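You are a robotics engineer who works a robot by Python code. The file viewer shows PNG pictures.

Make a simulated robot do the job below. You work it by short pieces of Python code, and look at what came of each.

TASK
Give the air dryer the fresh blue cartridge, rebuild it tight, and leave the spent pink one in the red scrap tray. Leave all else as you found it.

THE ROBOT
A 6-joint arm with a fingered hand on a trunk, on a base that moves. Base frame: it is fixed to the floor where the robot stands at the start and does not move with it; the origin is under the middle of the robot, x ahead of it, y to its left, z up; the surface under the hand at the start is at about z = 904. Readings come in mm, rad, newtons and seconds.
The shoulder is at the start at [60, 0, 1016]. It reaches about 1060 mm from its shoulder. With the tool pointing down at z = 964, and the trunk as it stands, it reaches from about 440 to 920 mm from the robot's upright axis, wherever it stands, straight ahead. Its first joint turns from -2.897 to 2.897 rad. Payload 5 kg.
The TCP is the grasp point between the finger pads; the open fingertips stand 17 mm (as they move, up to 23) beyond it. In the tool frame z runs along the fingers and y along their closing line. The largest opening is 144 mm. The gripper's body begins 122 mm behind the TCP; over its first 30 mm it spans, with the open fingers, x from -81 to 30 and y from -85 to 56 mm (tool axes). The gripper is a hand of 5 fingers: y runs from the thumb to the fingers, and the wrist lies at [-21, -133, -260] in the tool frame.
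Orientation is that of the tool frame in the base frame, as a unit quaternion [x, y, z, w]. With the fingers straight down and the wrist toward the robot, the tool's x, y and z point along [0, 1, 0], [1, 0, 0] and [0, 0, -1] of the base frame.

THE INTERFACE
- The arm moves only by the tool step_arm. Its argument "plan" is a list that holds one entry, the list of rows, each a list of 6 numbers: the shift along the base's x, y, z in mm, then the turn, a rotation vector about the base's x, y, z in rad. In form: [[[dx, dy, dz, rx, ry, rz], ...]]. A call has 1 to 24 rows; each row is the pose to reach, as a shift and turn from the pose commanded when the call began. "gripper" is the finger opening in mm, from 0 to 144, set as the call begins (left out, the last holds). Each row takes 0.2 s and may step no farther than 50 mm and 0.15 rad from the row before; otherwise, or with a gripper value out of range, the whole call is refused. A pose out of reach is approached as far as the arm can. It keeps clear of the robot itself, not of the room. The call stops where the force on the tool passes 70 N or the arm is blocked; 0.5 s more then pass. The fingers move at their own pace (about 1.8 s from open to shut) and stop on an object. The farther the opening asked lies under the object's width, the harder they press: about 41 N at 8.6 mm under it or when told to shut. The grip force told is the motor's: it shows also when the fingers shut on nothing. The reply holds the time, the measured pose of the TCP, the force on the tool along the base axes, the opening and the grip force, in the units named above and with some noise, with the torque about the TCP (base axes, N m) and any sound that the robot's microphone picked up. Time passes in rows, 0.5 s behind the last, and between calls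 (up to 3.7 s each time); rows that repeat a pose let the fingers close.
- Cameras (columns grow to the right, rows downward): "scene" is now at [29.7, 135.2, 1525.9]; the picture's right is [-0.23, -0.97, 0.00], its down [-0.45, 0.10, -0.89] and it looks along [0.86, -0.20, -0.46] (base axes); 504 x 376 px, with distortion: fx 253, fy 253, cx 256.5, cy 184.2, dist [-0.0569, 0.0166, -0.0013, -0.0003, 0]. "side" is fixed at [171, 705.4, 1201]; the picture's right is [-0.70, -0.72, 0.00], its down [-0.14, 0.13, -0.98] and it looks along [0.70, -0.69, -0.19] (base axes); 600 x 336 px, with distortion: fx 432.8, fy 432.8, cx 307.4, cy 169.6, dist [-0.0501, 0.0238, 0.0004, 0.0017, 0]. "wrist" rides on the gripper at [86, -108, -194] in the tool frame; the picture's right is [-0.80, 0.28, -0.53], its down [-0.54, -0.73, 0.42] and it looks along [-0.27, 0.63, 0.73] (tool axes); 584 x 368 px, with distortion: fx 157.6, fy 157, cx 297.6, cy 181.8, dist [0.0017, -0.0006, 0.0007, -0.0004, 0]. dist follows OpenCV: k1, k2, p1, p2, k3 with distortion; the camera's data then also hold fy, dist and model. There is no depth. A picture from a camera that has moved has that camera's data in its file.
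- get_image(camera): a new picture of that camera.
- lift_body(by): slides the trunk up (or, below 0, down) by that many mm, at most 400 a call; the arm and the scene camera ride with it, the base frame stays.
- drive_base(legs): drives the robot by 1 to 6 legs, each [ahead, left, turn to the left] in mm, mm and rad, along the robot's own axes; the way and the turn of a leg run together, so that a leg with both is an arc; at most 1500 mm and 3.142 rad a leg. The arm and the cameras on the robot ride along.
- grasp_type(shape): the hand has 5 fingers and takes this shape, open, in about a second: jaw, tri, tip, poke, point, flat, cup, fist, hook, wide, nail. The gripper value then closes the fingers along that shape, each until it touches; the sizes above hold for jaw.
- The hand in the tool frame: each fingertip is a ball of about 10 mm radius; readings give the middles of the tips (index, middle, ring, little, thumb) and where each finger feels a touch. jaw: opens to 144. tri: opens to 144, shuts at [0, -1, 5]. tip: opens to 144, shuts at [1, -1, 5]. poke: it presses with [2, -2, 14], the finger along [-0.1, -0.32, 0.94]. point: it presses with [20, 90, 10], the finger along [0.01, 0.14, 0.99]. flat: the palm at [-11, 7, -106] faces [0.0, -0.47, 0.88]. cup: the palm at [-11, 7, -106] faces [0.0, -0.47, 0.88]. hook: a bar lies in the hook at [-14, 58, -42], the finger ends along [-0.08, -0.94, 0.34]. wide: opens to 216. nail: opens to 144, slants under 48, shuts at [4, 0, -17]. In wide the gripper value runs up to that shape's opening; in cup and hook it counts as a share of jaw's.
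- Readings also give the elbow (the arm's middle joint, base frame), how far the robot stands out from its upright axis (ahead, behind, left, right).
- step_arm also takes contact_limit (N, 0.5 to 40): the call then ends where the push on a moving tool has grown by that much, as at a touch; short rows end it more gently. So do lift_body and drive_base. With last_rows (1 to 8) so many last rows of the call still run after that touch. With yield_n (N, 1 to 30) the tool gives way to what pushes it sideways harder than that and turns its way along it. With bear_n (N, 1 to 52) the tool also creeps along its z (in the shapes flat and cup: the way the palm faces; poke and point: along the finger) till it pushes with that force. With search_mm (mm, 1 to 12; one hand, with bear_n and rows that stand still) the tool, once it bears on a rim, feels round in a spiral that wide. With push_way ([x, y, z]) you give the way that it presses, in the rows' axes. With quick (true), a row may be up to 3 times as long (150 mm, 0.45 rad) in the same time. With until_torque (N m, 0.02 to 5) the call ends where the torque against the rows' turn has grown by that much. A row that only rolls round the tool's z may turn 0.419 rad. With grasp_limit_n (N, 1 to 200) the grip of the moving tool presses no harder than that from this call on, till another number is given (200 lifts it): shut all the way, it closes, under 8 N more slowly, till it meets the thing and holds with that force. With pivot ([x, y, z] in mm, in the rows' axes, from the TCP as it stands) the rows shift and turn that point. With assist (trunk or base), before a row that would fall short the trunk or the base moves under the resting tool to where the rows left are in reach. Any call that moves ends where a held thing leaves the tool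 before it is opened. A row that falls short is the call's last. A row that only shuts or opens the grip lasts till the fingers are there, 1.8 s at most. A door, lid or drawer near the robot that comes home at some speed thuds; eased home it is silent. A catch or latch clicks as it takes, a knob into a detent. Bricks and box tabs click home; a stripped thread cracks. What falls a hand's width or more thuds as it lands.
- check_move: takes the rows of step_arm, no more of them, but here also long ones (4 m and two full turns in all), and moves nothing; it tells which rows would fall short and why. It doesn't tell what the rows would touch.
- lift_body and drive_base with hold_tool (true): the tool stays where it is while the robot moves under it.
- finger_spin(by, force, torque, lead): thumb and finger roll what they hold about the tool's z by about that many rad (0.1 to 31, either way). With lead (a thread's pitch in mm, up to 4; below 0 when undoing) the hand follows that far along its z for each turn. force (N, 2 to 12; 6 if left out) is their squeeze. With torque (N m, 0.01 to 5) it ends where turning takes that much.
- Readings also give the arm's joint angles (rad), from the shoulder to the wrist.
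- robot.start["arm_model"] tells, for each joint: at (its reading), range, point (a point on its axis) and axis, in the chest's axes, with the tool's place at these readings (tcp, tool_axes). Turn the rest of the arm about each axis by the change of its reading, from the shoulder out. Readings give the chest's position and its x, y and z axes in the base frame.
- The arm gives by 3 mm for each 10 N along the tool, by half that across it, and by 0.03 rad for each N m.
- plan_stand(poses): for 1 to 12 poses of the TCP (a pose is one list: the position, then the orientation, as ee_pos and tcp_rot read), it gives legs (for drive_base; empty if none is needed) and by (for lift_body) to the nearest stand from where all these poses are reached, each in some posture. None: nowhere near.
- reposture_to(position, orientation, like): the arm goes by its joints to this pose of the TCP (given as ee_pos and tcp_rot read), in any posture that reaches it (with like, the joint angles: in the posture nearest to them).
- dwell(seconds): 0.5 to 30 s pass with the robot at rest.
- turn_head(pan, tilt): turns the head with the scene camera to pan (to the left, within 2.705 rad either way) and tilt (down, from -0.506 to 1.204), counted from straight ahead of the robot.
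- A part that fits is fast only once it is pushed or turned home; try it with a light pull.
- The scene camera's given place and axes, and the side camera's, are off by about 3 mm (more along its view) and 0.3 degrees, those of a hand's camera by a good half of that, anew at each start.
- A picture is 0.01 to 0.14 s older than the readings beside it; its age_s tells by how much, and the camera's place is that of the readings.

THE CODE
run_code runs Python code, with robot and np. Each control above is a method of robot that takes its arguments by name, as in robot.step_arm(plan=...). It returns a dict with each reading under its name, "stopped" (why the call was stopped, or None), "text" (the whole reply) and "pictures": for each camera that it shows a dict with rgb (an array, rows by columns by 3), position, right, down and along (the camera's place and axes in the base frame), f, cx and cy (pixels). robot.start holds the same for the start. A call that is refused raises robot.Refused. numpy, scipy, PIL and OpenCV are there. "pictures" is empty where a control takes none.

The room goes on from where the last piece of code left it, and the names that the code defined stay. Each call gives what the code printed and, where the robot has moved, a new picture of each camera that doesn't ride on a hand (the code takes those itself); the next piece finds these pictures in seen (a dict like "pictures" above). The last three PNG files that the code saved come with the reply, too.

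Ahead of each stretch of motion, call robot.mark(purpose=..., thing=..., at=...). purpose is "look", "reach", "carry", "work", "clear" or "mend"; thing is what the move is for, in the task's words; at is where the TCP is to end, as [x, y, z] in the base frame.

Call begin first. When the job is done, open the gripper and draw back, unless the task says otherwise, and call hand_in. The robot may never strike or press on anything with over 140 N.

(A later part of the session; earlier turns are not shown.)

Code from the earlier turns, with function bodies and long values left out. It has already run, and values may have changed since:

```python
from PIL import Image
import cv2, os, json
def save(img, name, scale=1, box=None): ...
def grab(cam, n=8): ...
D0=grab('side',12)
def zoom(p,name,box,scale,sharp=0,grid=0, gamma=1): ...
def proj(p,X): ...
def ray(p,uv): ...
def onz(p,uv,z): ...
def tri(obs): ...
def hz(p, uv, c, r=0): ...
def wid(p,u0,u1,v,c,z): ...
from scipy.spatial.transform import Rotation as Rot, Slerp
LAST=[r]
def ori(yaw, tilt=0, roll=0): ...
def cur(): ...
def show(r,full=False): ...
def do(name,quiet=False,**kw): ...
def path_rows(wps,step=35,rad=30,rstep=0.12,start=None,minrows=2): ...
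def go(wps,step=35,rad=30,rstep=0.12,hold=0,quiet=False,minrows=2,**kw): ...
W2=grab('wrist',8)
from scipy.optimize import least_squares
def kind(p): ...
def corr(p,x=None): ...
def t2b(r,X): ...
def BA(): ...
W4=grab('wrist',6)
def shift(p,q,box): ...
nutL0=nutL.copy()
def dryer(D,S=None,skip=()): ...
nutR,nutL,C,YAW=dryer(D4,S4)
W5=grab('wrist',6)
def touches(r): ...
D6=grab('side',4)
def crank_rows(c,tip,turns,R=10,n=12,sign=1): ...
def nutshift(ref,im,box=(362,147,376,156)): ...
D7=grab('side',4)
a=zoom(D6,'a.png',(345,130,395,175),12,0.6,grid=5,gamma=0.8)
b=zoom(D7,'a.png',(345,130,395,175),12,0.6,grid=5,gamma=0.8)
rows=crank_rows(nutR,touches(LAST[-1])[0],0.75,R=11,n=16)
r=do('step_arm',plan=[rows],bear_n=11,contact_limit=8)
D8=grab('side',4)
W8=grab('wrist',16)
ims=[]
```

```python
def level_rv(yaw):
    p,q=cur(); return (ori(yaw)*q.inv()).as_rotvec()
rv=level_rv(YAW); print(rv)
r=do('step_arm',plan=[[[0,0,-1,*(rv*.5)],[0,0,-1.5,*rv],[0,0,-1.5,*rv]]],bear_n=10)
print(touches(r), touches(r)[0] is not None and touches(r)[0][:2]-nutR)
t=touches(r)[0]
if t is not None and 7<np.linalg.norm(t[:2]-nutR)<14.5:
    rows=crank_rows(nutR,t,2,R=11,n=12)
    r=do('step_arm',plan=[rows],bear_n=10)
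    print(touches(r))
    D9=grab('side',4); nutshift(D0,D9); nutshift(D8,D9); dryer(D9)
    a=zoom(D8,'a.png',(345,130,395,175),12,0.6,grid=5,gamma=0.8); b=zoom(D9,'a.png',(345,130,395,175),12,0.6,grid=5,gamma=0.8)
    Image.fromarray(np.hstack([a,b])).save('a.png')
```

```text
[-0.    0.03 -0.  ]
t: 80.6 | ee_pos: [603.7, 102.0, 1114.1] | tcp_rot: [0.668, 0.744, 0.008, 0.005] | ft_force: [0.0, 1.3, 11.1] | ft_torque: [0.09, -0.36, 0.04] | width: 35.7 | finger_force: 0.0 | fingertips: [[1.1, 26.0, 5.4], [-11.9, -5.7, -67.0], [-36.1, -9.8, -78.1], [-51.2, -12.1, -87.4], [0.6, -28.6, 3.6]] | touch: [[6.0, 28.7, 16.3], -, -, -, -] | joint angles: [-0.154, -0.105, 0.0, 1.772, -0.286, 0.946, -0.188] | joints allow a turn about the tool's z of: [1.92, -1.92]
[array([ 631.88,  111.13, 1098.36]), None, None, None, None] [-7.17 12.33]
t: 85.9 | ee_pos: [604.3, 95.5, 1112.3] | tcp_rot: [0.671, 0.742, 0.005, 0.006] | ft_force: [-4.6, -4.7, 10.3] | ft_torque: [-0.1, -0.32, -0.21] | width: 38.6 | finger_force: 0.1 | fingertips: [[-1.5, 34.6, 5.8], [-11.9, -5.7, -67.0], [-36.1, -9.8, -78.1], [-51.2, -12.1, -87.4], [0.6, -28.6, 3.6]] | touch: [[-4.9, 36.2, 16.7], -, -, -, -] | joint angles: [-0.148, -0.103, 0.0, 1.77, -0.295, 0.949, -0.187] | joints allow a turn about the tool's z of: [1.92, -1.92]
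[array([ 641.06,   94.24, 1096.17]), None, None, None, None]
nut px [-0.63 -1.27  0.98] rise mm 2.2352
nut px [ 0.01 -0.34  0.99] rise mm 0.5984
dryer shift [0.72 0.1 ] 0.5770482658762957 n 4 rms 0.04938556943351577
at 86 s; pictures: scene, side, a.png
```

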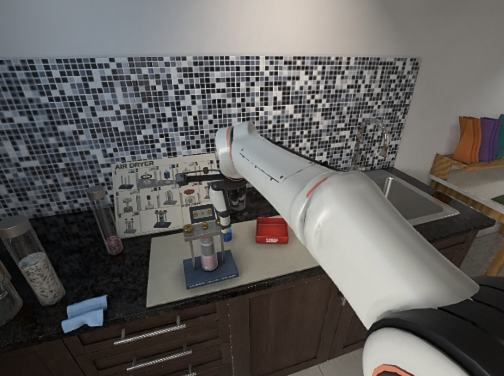

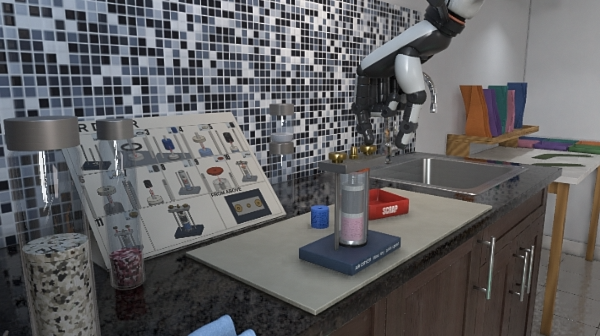

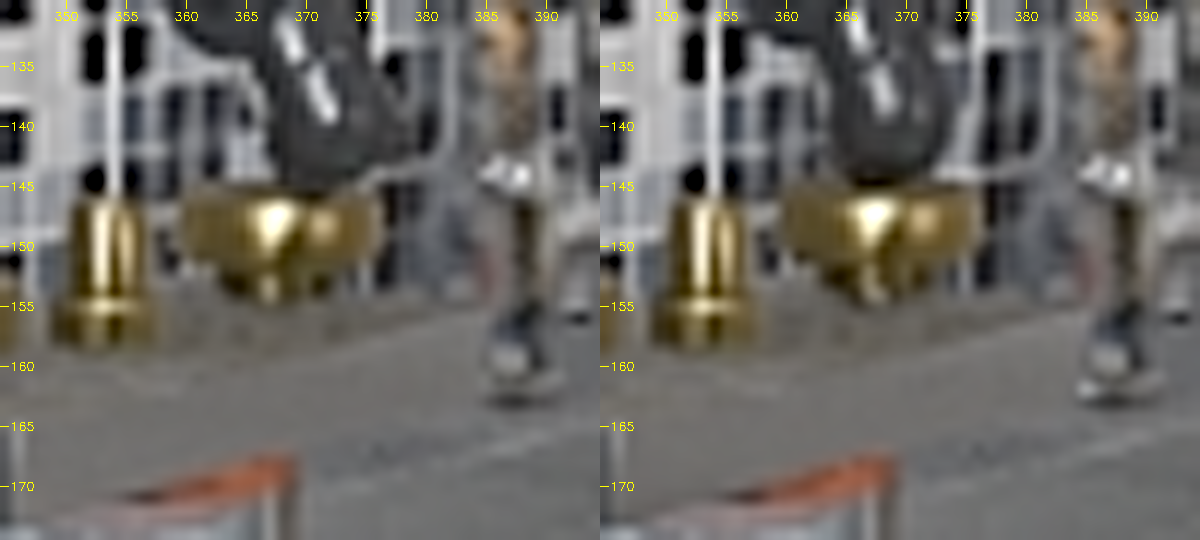

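```python
def rows_to(poses,start=None):
    p0,q0=start if start else cur()
    return [np.round(np.r_[np.array(p)-p0,(q*q0.inv()).as_rotvec()],4).tolist() for p,q in poses]
AM=robot.start['arm_model']; CH0=np.array(robot.start['chest position'])
def fk(qj,chest=None):
    chest=CH0 if chest is None else chest
    Rm=np.eye(3); t=np.zeros(3); J=[]
    for i in range(7):
        ax=np.array(AM['axis'][i]); 
        if np.linalg.norm(ax)<.5: continue
        pt=np.array(AM['point'][i]); Ri=Rot.from_rotvec(ax/np.linalg.norm(ax)*(qj[i]-AM['at'][i])).as_matrix()
        J.append(Rm@pt+t+chest)
        t=t+Rm@(pt-Ri@pt); Rm=Rm@Ri
    return Rm@np.array(AM['tcp'])+t+chest, Rot.from_matrix(Rm@np.array(AM['tool_axes']).T), J
def ik(p,q,q0,chest=None):
    idx=[0,1,3,4,5,6]; q0=np.array(q0,float)
    def f(v):
        qq=q0.copy(); qq[idx]=v; P,Q,_=fk(qq,chest); return np.r_[P-p,300*(Q*q.inv()).as_rotvec()]
    s=least_squares(f,q0[idx]); qq=q0.copy(); qq[idx]=s.x; return qq,np.linalg.norm(s.fun)
print(fk(LAST[-1]['joint angles'])[0],LAST[-1]['ee_pos'])
for nm,c in [('R',nutR),('L',nutL)]:
  for sg in (1,-1):
    qq=LAST[-1]['joint angles']
    for y in range(0,121,20):
        qq,e=ik(np.r_[c,1100],ori(YAW+sg*y),qq); print(nm,sg*y,qq,round(e,1))
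```

```text
[ 604.02   95.9  1114.32] [604.3, 95.5, 1112.3]
R 0 [-0.14  0.01  0.    1.68 -0.28  0.94 -0.2 ] 0.0
R 20 [-0.04  0.05  0.    1.63  0.04  1.03 -0.82] 0.0
R 40 [ 0.02  0.15  0.    1.52  0.18  1.26 -1.34] 0.0
R 60 [ 0.06  0.28  0.    1.36  0.16  1.56 -1.77] 0.0
R 80 [ 0.06  0.43  0.    1.14  0.03  1.9  -2.18] 0.0
R 100 [ 0.04  0.6   0.    0.88 -0.22  2.31 -2.62] 0.0
R 120 [-0.    0.79  0.    0.58 -0.97  3.14 -3.54] 2.8
R 0 [-0.14  0.01  0.    1.68 -0.28  0.94 -0.2 ] 0.0
R -20 [-0.24  0.02  0.    1.67 -0.65  1.05  0.35] 0.0
R -40 [-0.33  0.09  0.    1.59 -0.93  1.3   0.72] 0.0
R -60 [-0.38  0.2   0.    1.45 -1.12  1.62  0.94] 0.0
R -80 [-0.4   0.34  0.    1.27 -1.29  1.97  1.04] 0.0
R -100 [-0.39  0.5   0.    1.04 -1.49  2.38  1.03] 0.0
R -120 [-0.36  0.66  0.    0.8  -2.1   3.14  0.6 ] 4.6
L 0 [-0.34  0.04  0.    1.64 -0.45  0.97  0.06] 0.0
L 20 [-0.24  0.06  0.    1.62 -0.08  0.97 -0.55] 0.0
L 40 [-0.16  0.14  0.    1.53  0.14  1.15 -1.12] 0.0
L 60 [-0.11  0.25  0.    1.38  0.18  1.43 -1.58] 0.0
L 80 [-0.09  0.4   0.    1.18  0.1   1.76 -1.99] 0.0
L 100 [-0.11  0.57  0.    0.93 -0.1   2.15 -2.41] 0.0
L 120 [-0.14  0.79  0.    0.57 -0.55  2.74 -3.03] 0.0
L 0 [-0.34  0.04  0.    1.64 -0.45  0.97  0.06] 0.0
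L -20 [-0.43  0.08  0.    1.6  -0.78  1.15  0.53] 0.0
L -40 [-0.5   0.17  0.    1.49 -1.02  1.44  0.82] 0.0
L -60 [-0.54  0.3   0.    1.33 -1.2   1.78  0.98] 0.0
L -80 [-0.55  0.45  0.    1.11 -1.38  2.16  1.03] 0.0
L -100 [-0.53  0.64  0.    0.83 -1.71  2.67  0.88] 0.0
L -120 [-0.49  0.67  0.    0.79 -2.04  3.14  0.74] 26.3
at 86 s; pictures: none, as the robot has not moved
```

```python
OFF=np.array([0.3,-1.2,0])
def tcp_for(c,z,yaw,off=None):
    q=ori(yaw); return np.r_[c,z]-q.apply(OFF if off is None else off), q
robot.mark(purpose="mend", thing="pinch the right thumb nut again", at=[*nutR,1100])
p0,q0=cur()
p1,q1=tcp_for(nutR,1124,YAW-58)
r=go([([p0[0]+3,p0[1]+1,1124],ori(YAW-3),6),(p1,q1,6),(p1+[0,0,-10],q1)],gripper=40,step=22,rstep=0.14)
p2,q2=tcp_for(nutR,1100,YAW-58)
print(cur()[0]-p1, np.degrees(level_rv(YAW-58)))
r=go([(p2,q2)],step=6,contact_limit=5)
print(cur()[0]-p2, np.degrees(level_rv(YAW-58)))
D10=grab('side',3); W10=grab('wrist',4)
zoom(D10,'a.png',(320,100,410,180),10,0.6,grid=10,gamma=0.7)
zoom(W10,'c.png',(240,170,340,270),8,0.6,grid=10,gamma=0.7)
```

```text
t: 88.4 | ee_pos: [641.3, 100.7, 1109.0] | tcp_rot: [0.944, 0.33, 0.001, -0.006] | ft_force: [-0.4, 0.6, -0.1] | ft_torque: [-0.01, 0.02, 0.01] | width: 41.6 | finger_force: 0.0 | fingertips: [[0.3, 30.5, 5.9], [-11.9, -5.7, -67.0], [-36.1, -9.8, -78.1], [-51.2, -12.1, -87.4], [-0.4, -29.8, 4.1]] | joint angles: [-0.372, 0.188, 0.0, 1.438, -1.096, 1.606, 0.887] | joints allow a turn about the tool's z of: [0.873, -2.793]
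[  1.74   3.03 -15.  ] [-0.69 -0.12 -0.49]
t: 89.2 | ee_pos: [639.5, 97.8, 1099.7] | tcp_rot: [0.946, 0.325, -0.003, -0.004] | ft_force: [0.2, 0.2, 0.4] | ft_torque: [-0.03, 0.0, 0.02] | width: 41.6 | finger_force: 0.1 | fingertips: [[0.3, 30.5, 5.9], [-11.9, -5.7, -67.0], [-36.1, -9.8, -78.1], [-51.2, -12.1, -87.4], [-0.4, -29.8, 4.1]] | joint angles: [-0.372, 0.187, 0.0, 1.466, -1.101, 1.593, 0.909] | joints allow a turn about the tool's z of: [0.873, -2.967]
[-0.06  0.13 -0.3 ] [-0.32 -0.47  0.13]
at 89 s; pictures: scene, side, a.png, c.png
```

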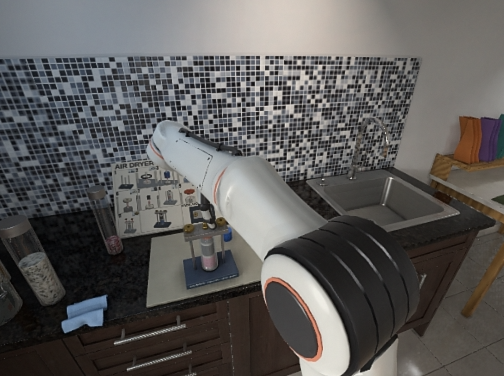

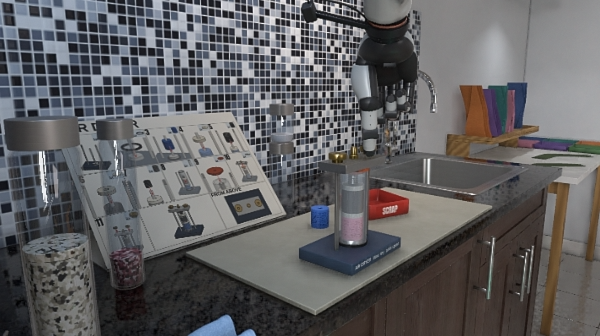

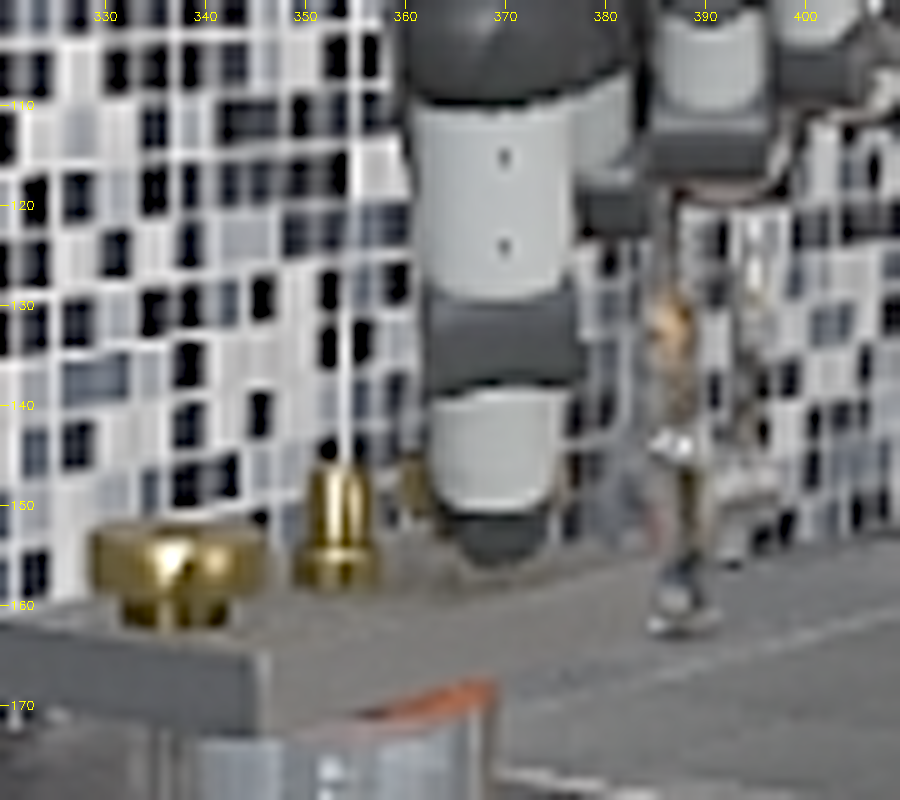

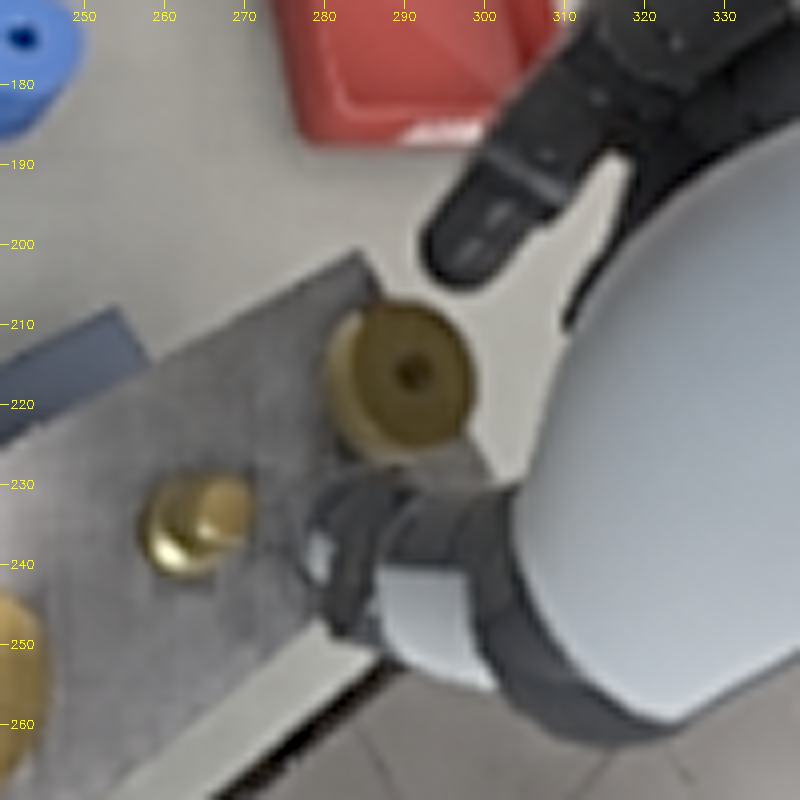

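```python
def b2t(r,X): return Rot.from_quat(r['tcp_rot']).inv().apply(np.array(X)-np.array(r['ee_pos']))
print('vision',onz(corr(W10),(291,216.2),1097.3), b2t(LAST[-1],onz(corr(W10),(291,216.2),1097.3)))
robot.mark(purpose="work", thing="undo the right thumb nut", at=[*nutR,1108])
r=do('step_arm',plan=[[[0,0,0,0,0,0]]],gripper=0,grasp_limit_n=14)
T=touches(r); print(T, (T[0]+T[4])/2)
```

```text
vision [ 639.27   98.95 1097.3 ] [ 0.54 -1.02  2.41]
t: 90.7 | ee_pos: [639.6, 98.4, 1100.4] | tcp_rot: [0.946, 0.324, -0.003, -0.002] | ft_force: [-1.2, -1.2, 0.3] | mean force: [-0.21, 0.08, 0.3] | ft_torque: [-0.06, -0.04, -0.01] | width: 24.4 | finger_force: 14.2 | fingertips: [[1.2, 21.4, 6.5], [-11.5, -4.8, -74.4], [-35.1, -9.7, -85.4], [-51.0, -9.6, -94.1], [-0.1, -22.8, 4.2]] | touch: [[2.3, 15.2, 6.1], -, -, -, [1.8, -16.0, 4.1]] | joint angles: [-0.372, 0.185, 0.0, 1.466, -1.101, 1.593, 0.909] | joints allow a turn about the tool's z of: [0.873, -2.967]
[array([ 650.69,   87.81, 1094.2 ]), None, None, None, array([ 631.18,  112.15, 1096.38])] [ 640.94   99.98 1095.29]
at 91 s; pictures: scene, side
```

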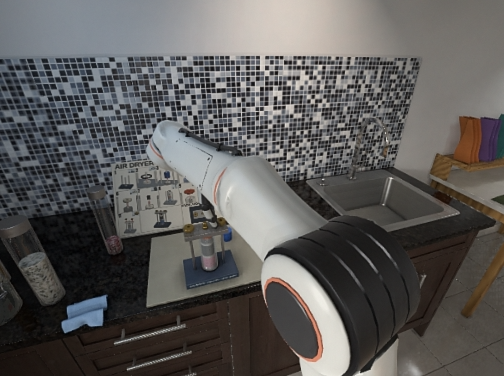

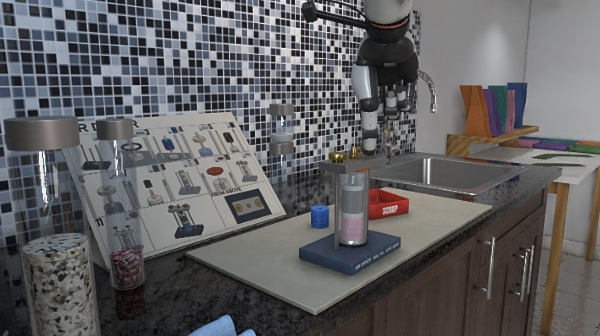

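```python
def prof(total,maxstep,ramp=2.0):
    for n in range(1,60):
        t=np.arange(n)+0.5; w=np.minimum(1,np.minimum(t/ramp,(n-t)/ramp)); w=w/w.sum()*abs(total)
        if w.max()<=maxstep: break
    return np.cumsum(w)/abs(total)
def yaw_of(q):
    y=q.apply([0,1,0]); return np.degrees(np.arctan2(y[1],y[0]))
def turn_rows(dyaw,dz=0,dxy=(0,0),maxstep=0.27,off=None):
    p0,q0=cur(); o=q0.apply(OFF if off is None else off); a=np.radians(dyaw); rows=[]
    for f in prof(a,maxstep):
        sh=o-Rot.from_rotvec([0,0,a*f]).apply(o)+np.array([dxy[0],dxy[1],dz])*f
        rows.append([*np.round(sh,3),0,0,round(a*f,4)])
    return rows
rows=turn_rows(128,dz=0.3); print(len(rows))
r=do('step_arm',plan=[rows])
print(cur()[0]-tcp_for(nutR,1100.5,yaw_of(cur()[1]))[0],yaw_of(cur()[1])-YAW,np.degrees(level_rv(yaw_of(cur()[1]))))
D11=grab('side',3); W11=grab('wrist',4); dryer(D11)
zoom(D11,'a.png',(320,100,410,180),10,0.6,grid=10,gamma=0.7)
zoom(W11,'c.png',(240,170,340,270),8,0.6,grid=10,gamma=0.7)
```

```text
11
t: 93.3 | ee_pos: [640.2, 97.7, 1100.8] | tcp_rot: [0.124, 0.992, -0.001, 0.005] | ft_force: [4.7, -3.3, -0.3] | ft_torque: [-0.03, -0.04, -0.05] | width: 24.4 | finger_force: 13.7 | fingertips: [[-0.1, 22.0, 4.7], [-12.4, -4.1, -83.6], [-35.0, -7.1, -93.3], [-51.9, -7.5, -101.0], [-0.1, -22.8, 4.2]] | touch: [[2.4, 15.2, 5.8], -, -, -, [-1.1, -15.2, 4.7]] | joint angles: [0.063, 0.335, 0.0, 1.269, 0.119, 1.709, -1.97] | joints allow a turn about the tool's z of: [3.142, -0.698]
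[ 0.56 -2.19  0.3 ] 69.7002194431222 [ 0.18  0.55 -0.  ]
dryer shift [ 0.72 -0.  ] 0.5252733497776098 n 4 rms 0.08170946758188193
at 93 s; pictures: scene, side, a.png, c.png
```

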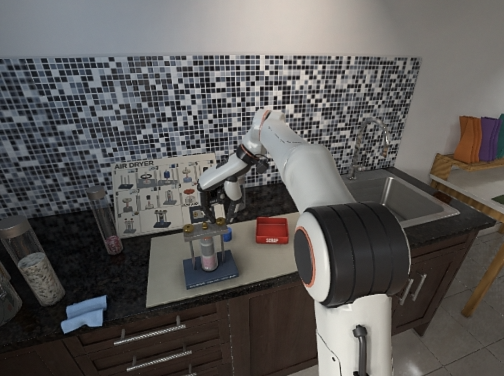

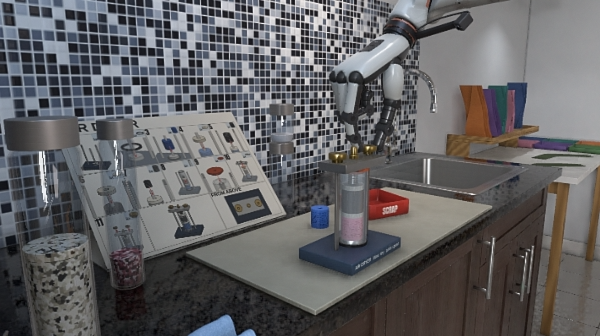

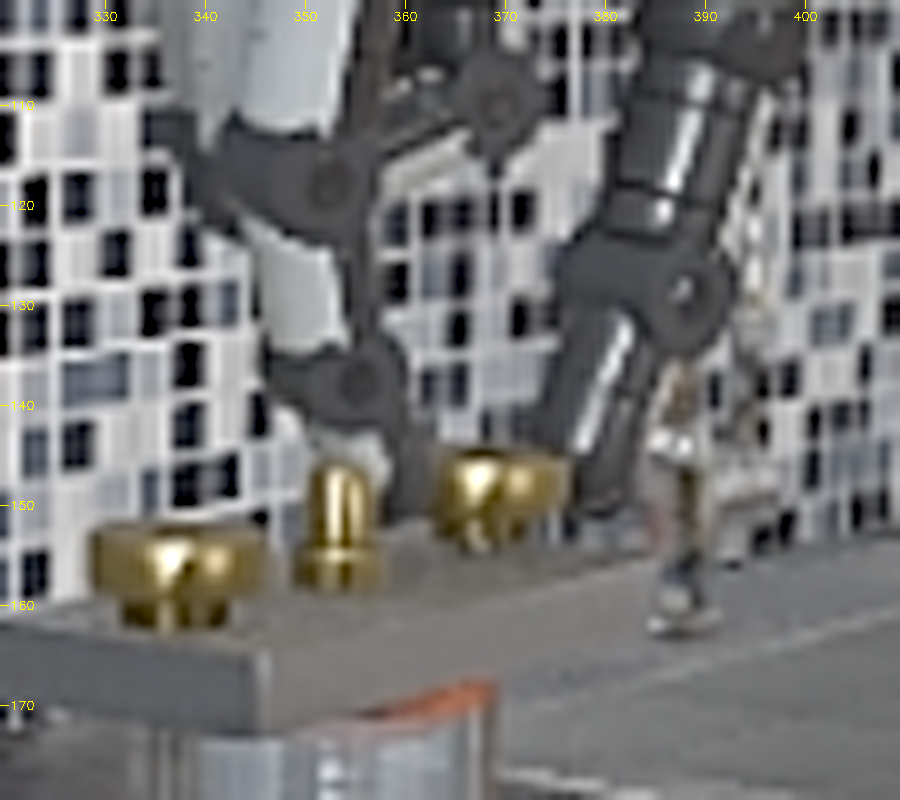

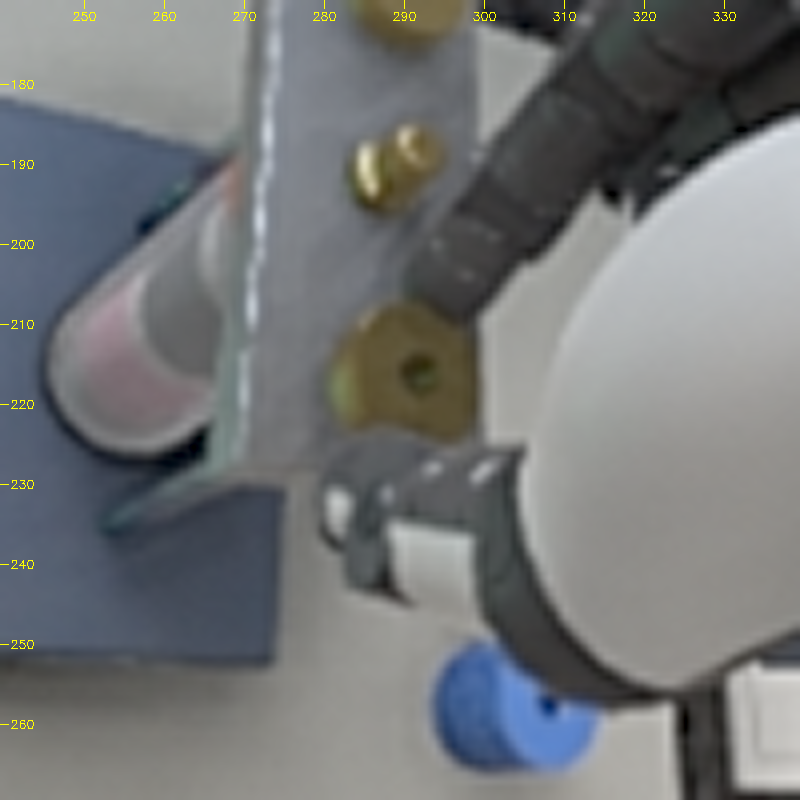

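```python
OFF=np.array([0.5,-0.5,0])
def gold_edges(D,u0,u1,v0=120,v1=170):
    a=D['f32'][v0:v1,u0:u1]; g=np.clip((a[...,0]+a[...,1])/2-a[...,2],0,None); g=g/(a.mean(2)+25)
    pr=g.mean(1); pr=np.clip(pr,0,np.sort(pr)[-4]); th=pr.max()/2
    k=np.where(pr>th)[0]; i=k[0]; j=k[-1]
    return v0+i-(pr[i]-th)/(pr[i]-pr[i-1]), v0+j+(pr[j]-th)/(pr[j]-pr[j+1])
for D in (D0,D6,D8,D9,D11): print(np.array(gold_edges(D,366,374,125,162)))
GE0={'R':gold_edges(D0,366,374,125,162)[0],'L':gold_edges(D0,332,343,130,168)[0]}
def rise(side,D=None):
    D=D or grab('side',3)
    if side=='R': return (GE0['R']-gold_edges(D,366,374,125,162)[0])*1.76
    return (GE0['L']-gold_edges(D,332,343,130,168)[0])*1.60
ST=dict(back=np.zeros(2),fwd=np.zeros(2))
def brief(r,c):
    p,q=cur(); y=yaw_of(q); e=p-tcp_for(c,p[2],y)[0]
    print('  t',r['t'],'yaw %.0f'%(y-YAW),'exy',e[:2],'z',p[2],'F',r['ft_force'],'Tz',r['ft_torque'][2],'w',r['width'],'touch',[t for t in r.get('touch',[]) if t],r['stopped'] or '', r.get('sound',''))
    return e[:2]
def swing_open(c,to_yaw,z,width=39,maxstep=0.33):
    p,q=cur(); y=yaw_of(q); F=np.array(LAST[-1]['ft_force'])
    e=(tcp_for(c,p[2],y)[0]-p)[:2]
    rv=level_rv(y)
    rows=turn_rows(YAW+to_yaw-y,dz=z-p[2],dxy=ST['back'],maxstep=maxstep)
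    r=do('step_arm',quiet=True,plan=[[[0]*6]+rows],gripper=width)
    e=brief(r,c); return r,e
def stroke(c,to_yaw,dz,grip=14,maxstep=0.3,pre=None,**kw):
    p,q=cur(); y=yaw_of(q)
    rows=turn_rows(YAW+to_yaw-y,dz=dz,dxy=ST['fwd'],maxstep=maxstep)
    r=do('step_arm',quiet=True,plan=[[[0]*6]+rows],gripper=0,grasp_limit_n=grip,**kw)
    e=brief(r,c); return r,e
print('rise',rise('R',D11))
r,e=swing_open(nutR,-58,1100.6)
ST['fwd']=np.array([0.9,-0.6])-e*0.7
r,e=stroke(nutR,75,0.3)
print('rise',rise('R'))
```

```text
[146.29 155.43]
[145.23 154.75]
[145.41 154.44]
[144.35 154.08]
[144.5 153.9]
rise 3.135729923248291
  t 97.9 yaw -58 exy [-0.97  0.4 ] z 1099.6 F [0.6, -1.2, 0.7] Tz 0.03 w 39.1 touch []  
  t 101.5 yaw 75 exy [ 2.48 -1.62] z 1100.8 F [0.5, -3.9, -0.1] Tz 0.0 w 23.5 touch [[1.5, 15.5, 5.8], [-0.1, -13.2, 4.4]]  
rise 3.5173990058898927
at 101 s; pictures: scene, side
```

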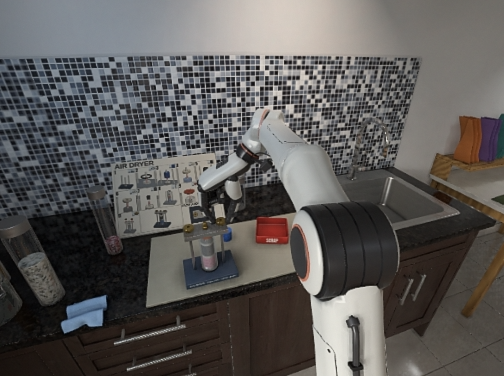

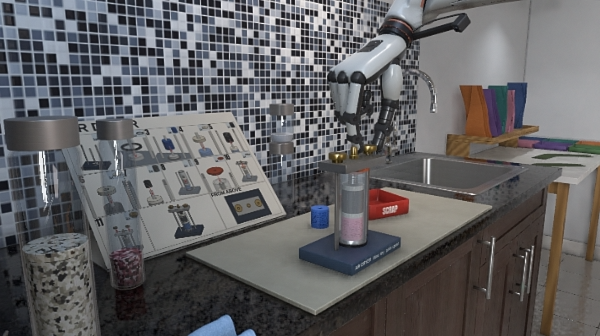

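```python
print(onz(corr(W11),(292,216.3),1097.6), nutR)
GE0={'R':gold_edges(D0,366,374,125,162)[1],'L':gold_edges(D0,332,343,130,168)[1]}
def rise(side,D=None):
    D=D or grab('side',3)
    if side=='R': return round((GE0['R']-gold_edges(D,366,374,125,162)[1])*1.76,2)
    return round((GE0['L']-gold_edges(D,332,343,130,168)[1])*1.60,2)
def axis_rows(c,dyaw,dz=0,dxy=(0,0),maxstep=0.3,drv=np.zeros(3)):
    p0,q0=cur(); o=np.r_[c-p0[:2],0]; a=np.radians(dyaw); rows=[]
    for f in prof(a,maxstep):
        Rz=Rot.from_rotvec([0,0,a*f])
        sh=o-Rz.apply(o)+np.array([dxy[0],dxy[1],dz])*f
        rows.append([*np.round(sh,3),*np.round((Rz*Rot.from_rotvec(drv*f)).as_rotvec(),4)])
    return rows
ST=dict(back=np.zeros(2),fwd=np.zeros(2),bz=0.)
def swing_open(c,to_yaw,z,width=39,maxstep=0.33):
    p,q=cur(); y=yaw_of(q)
    rows=axis_rows(c,YAW+to_yaw-y,maxstep=maxstep)
    tgt=tcp_for(c,z,YAW+to_yaw)[0]; d=tgt-(p+np.array(rows[-1][:3]))
    rows=axis_rows(c,YAW+to_yaw-y,dz=d[2]+ST['bz'],dxy=d[:2]+ST['back'],maxstep=maxstep)
    r=do('step_arm',quiet=True,plan=[[[0]*6]+rows],gripper=width)
    e=brief(r,c); ST['back']=np.clip(ST['back']-0.6*e,-3,3); ST['bz']=float(np.clip(ST['bz']-0.5*(cur()[0][2]-z),-1.5,1.5)); return r,e
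def stroke(c,to_yaw,dz,grip=14,maxstep=0.3,learn=True,**kw):
    p,q=cur(); y=yaw_of(q)
    rows=axis_rows(c,YAW+to_yaw-y,dz=dz,dxy=ST['fwd'],maxstep=maxstep)
    r=do('step_arm',quiet=True,plan=[[[0]*6]+rows],gripper=0,grasp_limit_n=grip,**kw)
    e=brief(r,c)
    if learn and not r['stopped']: ST['fwd']=np.clip(ST['fwd']+0.2*np.array(r['ft_force'][:2]),-3,3)
    return r,e
h=rise('R'); print('rise',h)
for i in range(3):
    r,e=swing_open(nutR,-58,1100.3+max(0,h-3.0))
    if r['stopped'] or np.linalg.norm(e)>3: break
    r,e=stroke(nutR,80,0.45)
    D=grab('side',3); h=rise('R',D); print('rise',h,ST); 
    if r['stopped'] or np.linalg.norm(r['ft_force'])>8: break
dryer(D)
zoom(D,'a.png',(320,100,410,180),10,0.6,grid=10,gamma=0.7)
```

```text
[ 639.86   98.33 1097.6 ] [639.05  98.8 ]
rise 3.41
  t 105.2 yaw -58 exy [-0.46  2.2 ] z 1099.8 F [0.4, -0.6, -0.2] Tz -0.02 w 39.4 touch []  
  t 109.0 yaw 80 exy [-1.88 -1.47] z 1100.8 F [5.8, 1.2, -0.2] Tz -0.05 w 25.6 touch [[0.3, 16.1, 6.3], [-0.4, -12.9, 2.6]]  
rise 4.41 {'back': array([ 0.28, -1.32]), 'fwd': array([1.16, 0.24]), 'bz': 0.4550000000000409}
  t 113.2 yaw -58 exy [ 0.84 -2.3 ] z 1102.9 F [-0.2, -0.3, 0.0] Tz 0.02 w 35.6 touch []  
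  t 116.7 yaw 80 exy [3.41 0.74] z 1103.3 F [3.7, -5.0, -0.5] Tz -0.02 w 23.5 touch [[2.3, 12.6, 5.2], [0.8, -15.9, 3.4]]  
rise 4.44 {'back': array([-0.22,  0.06]), 'fwd': array([ 1.9 , -0.76]), 'bz': -0.13999999999998636}
  t 121.3 yaw -58 exy [-2.97  2.  ] z 1101.2 F [0.5, 0.6, 0.3] Tz 0.0 w 41.8 touch []  
dryer shift [ 0.75 -0.01] 0.5361880399915387 n 4 rms 0.14131184075492037
at 121 s; pictures: scene, side, a.png
```

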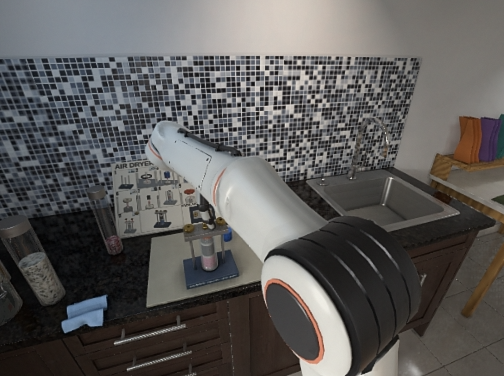

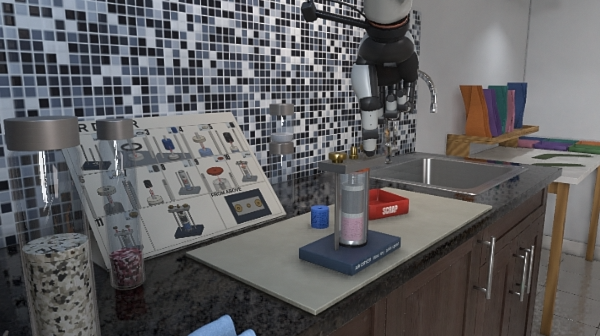

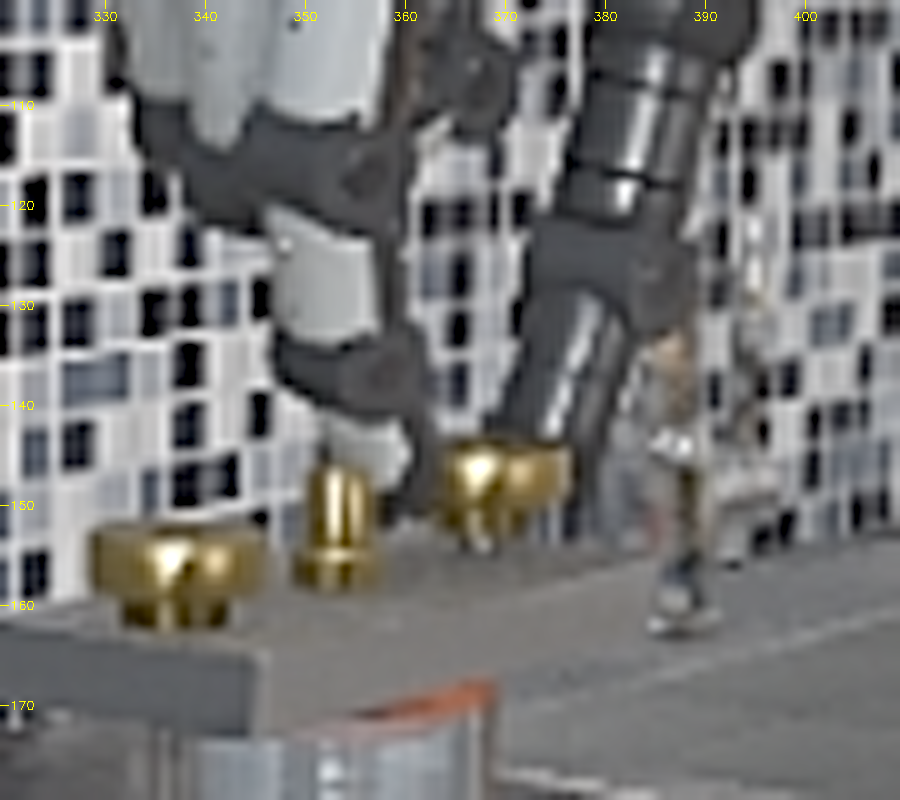

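```python
class K: pass
K.p,K.q=cur(); K.log=[]
def resync(): K.p,K.q=cur()
def send(poses,quiet=True,**kw):
    rows=rows_to(poses,(K.p,K.q))
    r=do('step_arm',quiet=quiet,plan=[rows],**kw)
    if r['stopped'] or 'bear_n' in kw or 'yield_n' in kw: 
        resync()
    else:
        K.p,K.q=np.array(poses[-1][0],float),poses[-1][1]
        p,q=cur(); K.log.append((K.p.copy(),p-K.p,(q*K.q.inv()).as_rotvec()))
    return r
def mv(wps,step=35,rad=30,rstep=0.12,hold=0,minrows=2,quiet=False,pre=0,**kw):
    rows=path_rows(wps,step,rad,rstep,start=(K.p,K.q),minrows=minrows)
    poses=[(K.p+w[:3],Rot.from_rotvec(w[3:])*K.q) for w in rows]
    poses=[(K.p,K.q)]*pre+poses+[poses[-1]]*hold
    assert len(poses)<=24,len(poses)
    r=send(poses,quiet=quiet,**kw)
    if not quiet:
        p,q=cur(); print('   err',p-np.array(wps[-1][0]),np.degrees((q*poses[-1][1].inv()).as_rotvec()))
    return r
def arc(c,to_yaw,z,bias,maxstep=0.3):
    y0=yaw_of(K.q); y1=YAW+to_yaw; b0=K.p-tcp_for(c,K.p[2],y0)[0]; rv0=(K.q*ori(y0).inv()).as_rotvec(); out=[]
    for f in prof(np.radians(y1-y0),maxstep):
        p,q=tcp_for(c,K.p[2]+(z-K.p[2])*f,y0+(y1-y0)*f)
        out.append((p+b0*(1-f)+np.r_[bias,0]*f,Rot.from_rotvec(rv0*(1-f))*q))
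    return out
def swing_open(c,to_yaw,z,width=39,maxstep=0.33):
    r=send([(K.p,K.q)]+arc(c,to_yaw,z+ST['bz'],ST['back'],maxstep),gripper=width)
    e=brief(r,c); ST['back']=np.clip(ST['back']-0.4*e,-4,4); ST['bz']=float(np.clip(ST['bz']-0.4*(cur()[0][2]-z),-2.5,2.5)); return r,e
def stroke(c,to_yaw,dz,grip=14,maxstep=0.3,learn=True,**kw):
    r=send([(K.p,K.q)]+arc(c,to_yaw,K.p[2]+dz,ST['fwd'],maxstep),gripper=0,grasp_limit_n=grip,**kw)
    e=brief(r,c)
    if learn and not r['stopped']: ST['fwd']=np.clip(ST['fwd']+0.15*np.array(r['ft_force'][:2]),-4,4)
    return r,e
def rise(side,D=None,cols=None):
    D=D or grab('side',3)
    if side=='R': cols=cols or (373,376); a=(125,162); s=1.76
    else: cols=cols or (343,346); a=(130,168); s=1.60
    try: d=(np.array(gold_edges(D0,*cols,*a))-gold_edges(D,*cols,*a))*s
    except Exception: return np.nan
    return round(d.mean(),2)
for Dx in (D6,D8,D9,D11,D): print(rise('R',Dx),end=' ')
ST=dict(back=np.zeros(2),fwd=np.array([1.5,-0.5]),bz=0.)
h=4.2
r=send([tcp_for(nutR,1101.3,YAW-58)]); brief(r,nutR)
for i in range(3):
    r,e=stroke(nutR,80,0.45); h+=0.47
    D=grab('side',3); print('rise',rise('R',D),'expected',h)
    if r['stopped'] or np.linalg.norm(r['ft_force'])>8 or i==2: break
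    r,e=swing_open(nutR,-58,1100.3+max(0,h-3.0))
    if r['stopped'] or np.linalg.norm(e)>3.5: break
dryer(D); print(ST)
zoom(D,'a.png',(320,100,410,180),10,0.6,grid=10,gamma=0.7)
```

```text
1.81 2.12 2.91 3.57 5.26   t 121.8 yaw -58 exy [1.13 0.3 ] z 1100.5 F [-0.2, -0.2, 0.4] Tz -0.03 w 41.8 touch []  
  t 125.3 yaw 80 exy [ 3.21 -0.56] z 1100.3 F [-1.7, 2.0, 0.7] Tz -0.06 w 23.3 touch [[1.0, 13.3, 5.7], [1.7, -14.8, 4.0]]  
rise 5.46 expected 4.67
  t 129.1 yaw -58 exy [0.93 0.6 ] z 1102.8 F [0.3, 0.3, 0.8] Tz 0.0 w 41.0 touch []  
  t 133.1 yaw 80 exy [ 1.81 -0.26] z 1102.3 F [-0.8, 1.6, 0.5] Tz 0.0 w 26.5 touch [[0.5, 13.3, 4.5], [-1.2, -15.0, 3.5]]  
rise 6.98 expected 5.14
  t 136.8 yaw -58 exy [0.13 0.  ] z 1101.1 F [-0.8, 1.3, -0.4] Tz -0.05 w 40.1 touch []  
  t 140.8 yaw 80 exy [1.62 0.43] z 1103.8 F [0.8, 1.1, 0.4] Tz -0.02 w 22.5 touch [[0.1, 13.2, 5.4], [1.3, -14.8, 3.9]]  
rise 6.36 expected 5.609999999999999
dryer shift [0.73 0.04] 0.5212733772772166 n 4 rms 0.1423987176863364
{'back': array([-0.43, -0.24]), 'fwd': array([1.25, 0.2 ]), 'bz': 0.20400000000008728}
at 141 s; pictures: scene, side, a.png
```

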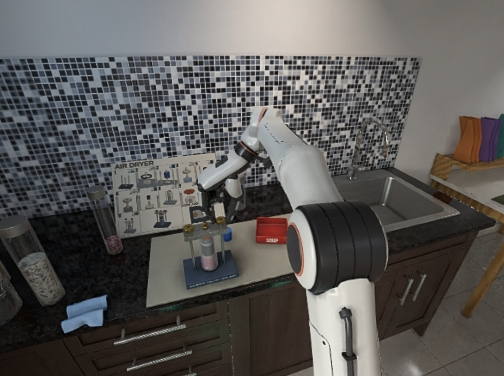

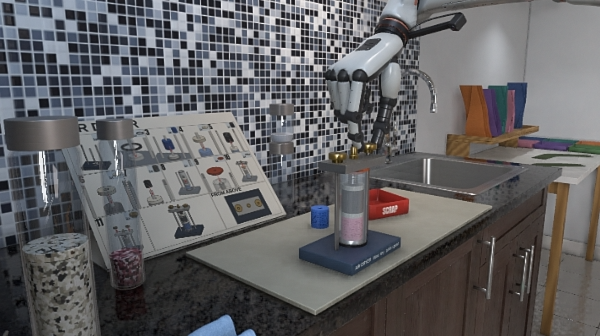

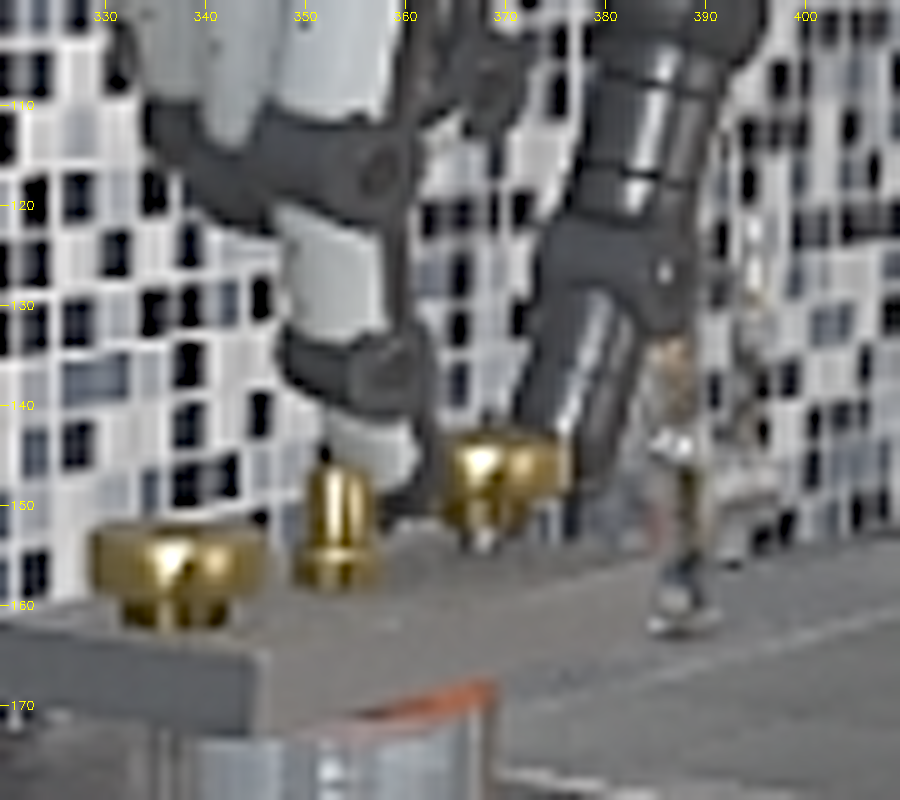

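```python
h=5.65
def undo_loop(side,c,h,n,a0,a1,pull=2.2):
    for i in range(n):
        r,e=swing_open(c,a0,1100.3+max(0,h-3.0))
        if r['stopped'] or np.linalg.norm(e)>3.5: print('check'); break
        r,e=stroke(c,a1,0.47+pull); h+=1.25*(a1-a0-4)/360
        D=grab('side',3); print('rise',rise(side,D),'expected %.2f'%h)
        if r['stopped'] or np.linalg.norm(r['ft_force'][:2])>8: break
        if pull and r['ft_force'][2]>-1.8: print('maybe free'); break
    return h,D
h,D=undo_loop('R',nutR,h,4,-58,80)
dryer(D); print(ST)
zoom(D,'a.png',(340,120,400,170),14,0.6,grid=5,gamma=0.7)
```

```text
t 144.7 yaw -58 exy [-0.87 -1.3 ] z 1103.1 F [-0.2, -0.7, 0.1] Tz -0.01 w 40.7 touch []  
  t 148.5 yaw 80 exy [ 1.51 -0.16] z 1104.9 F [0.3, -0.2, -0.5] Tz 0.01 w 24.2 touch [[1.8, 13.8, 5.3], [0.9, -13.7, 4.1]]  
rise 8.73 expected 6.12
maybe free
dryer shift [0.69 0.03] 0.523691919181705 n 4 rms 0.16274472575272037
{'back': array([-0.08,  0.28]), 'fwd': array([1.29, 0.17]), 'bz': 0.14400000000014185}
at 149 s; pictures: scene, side, a.png
```

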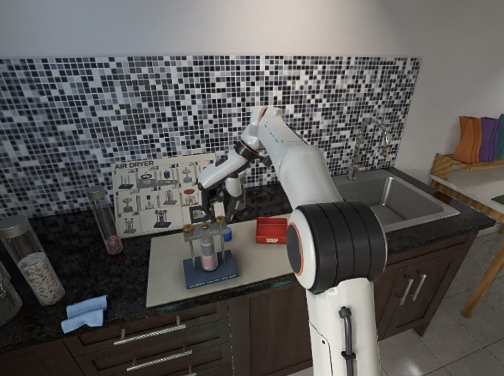

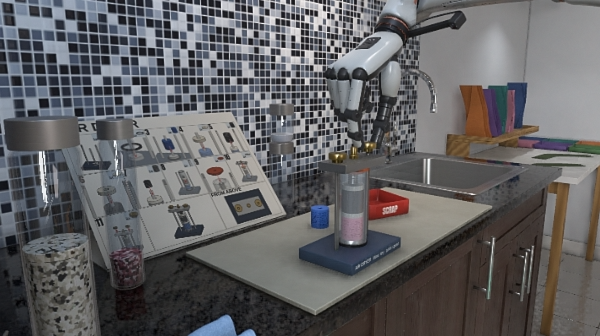

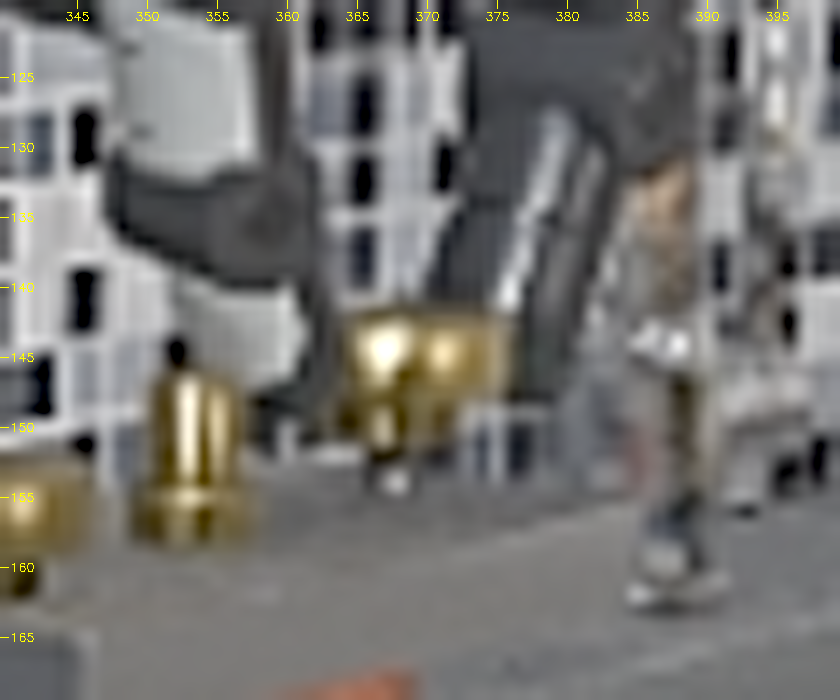

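```python
PLACE={'nutR':np.array([615.,10])}
robot.mark(purpose="carry", thing="right thumb nut to the mat", at=[*PLACE['nutR'],927])
r=send([(K.p+[0,0,d],K.q) for d in (3,7,11,15)],contact_limit=4); brief(r,nutR)
if not r['stopped']:
    D12=grab('side',3)
    zoom(D12,'a.png',(340,115,400,170),14,0.6,grid=5,gamma=0.7)
    r=mv([(K.p+[0,0,15],K.q,12),([622,15,1135],ori(45),50),([*PLACE['nutR'],990],ori(5),30),([*PLACE['nutR'],938],ori(5))],step=38)
    W12=grab('wrist',4); zoom(W12,'c.png',(240,170,340,270),8,0.6,grid=10,gamma=0.7)
```

```text
t 150.2 yaw 80 exy [ 1.81 -0.16] z 1120.6 F [0.2, 1.3, -0.4] Tz 0.02 w 24.2 touch [[1.7, 15.1, 4.6], [-0.6, -14.6, 3.6]]  
t: 153.9 | ee_pos: [614.9, 10.1, 937.7] | tcp_rot: [0.674, 0.739, 0.003, 0.0] | ft_force: [-0.5, 0.1, -0.8] | ft_torque: [-0.01, 0.0, 0.0] | width: 24.2 | finger_force: 14.4 | fingertips: [[1.0, 22.0, 6.2], [-12.2, -3.4, -82.9], [-35.0, -6.8, -93.1], [-52.0, -7.6, -99.4], [-0.1, -22.9, 3.6]] | touch: [[0.9, 15.8, 5.1], -, -, -, [0.2, -13.1, 4.2]] | joint angles: [0.059, 0.024, 0.0, 2.068, 0.112, 0.478, -0.452] | joints allow a turn about the tool's z of: [0.0, 0.0]
   err [-0.1  0.1 -0.3] [ 0.25 -0.23  0.27]
at 154 s; pictures: scene, side, a.png, c.png
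```

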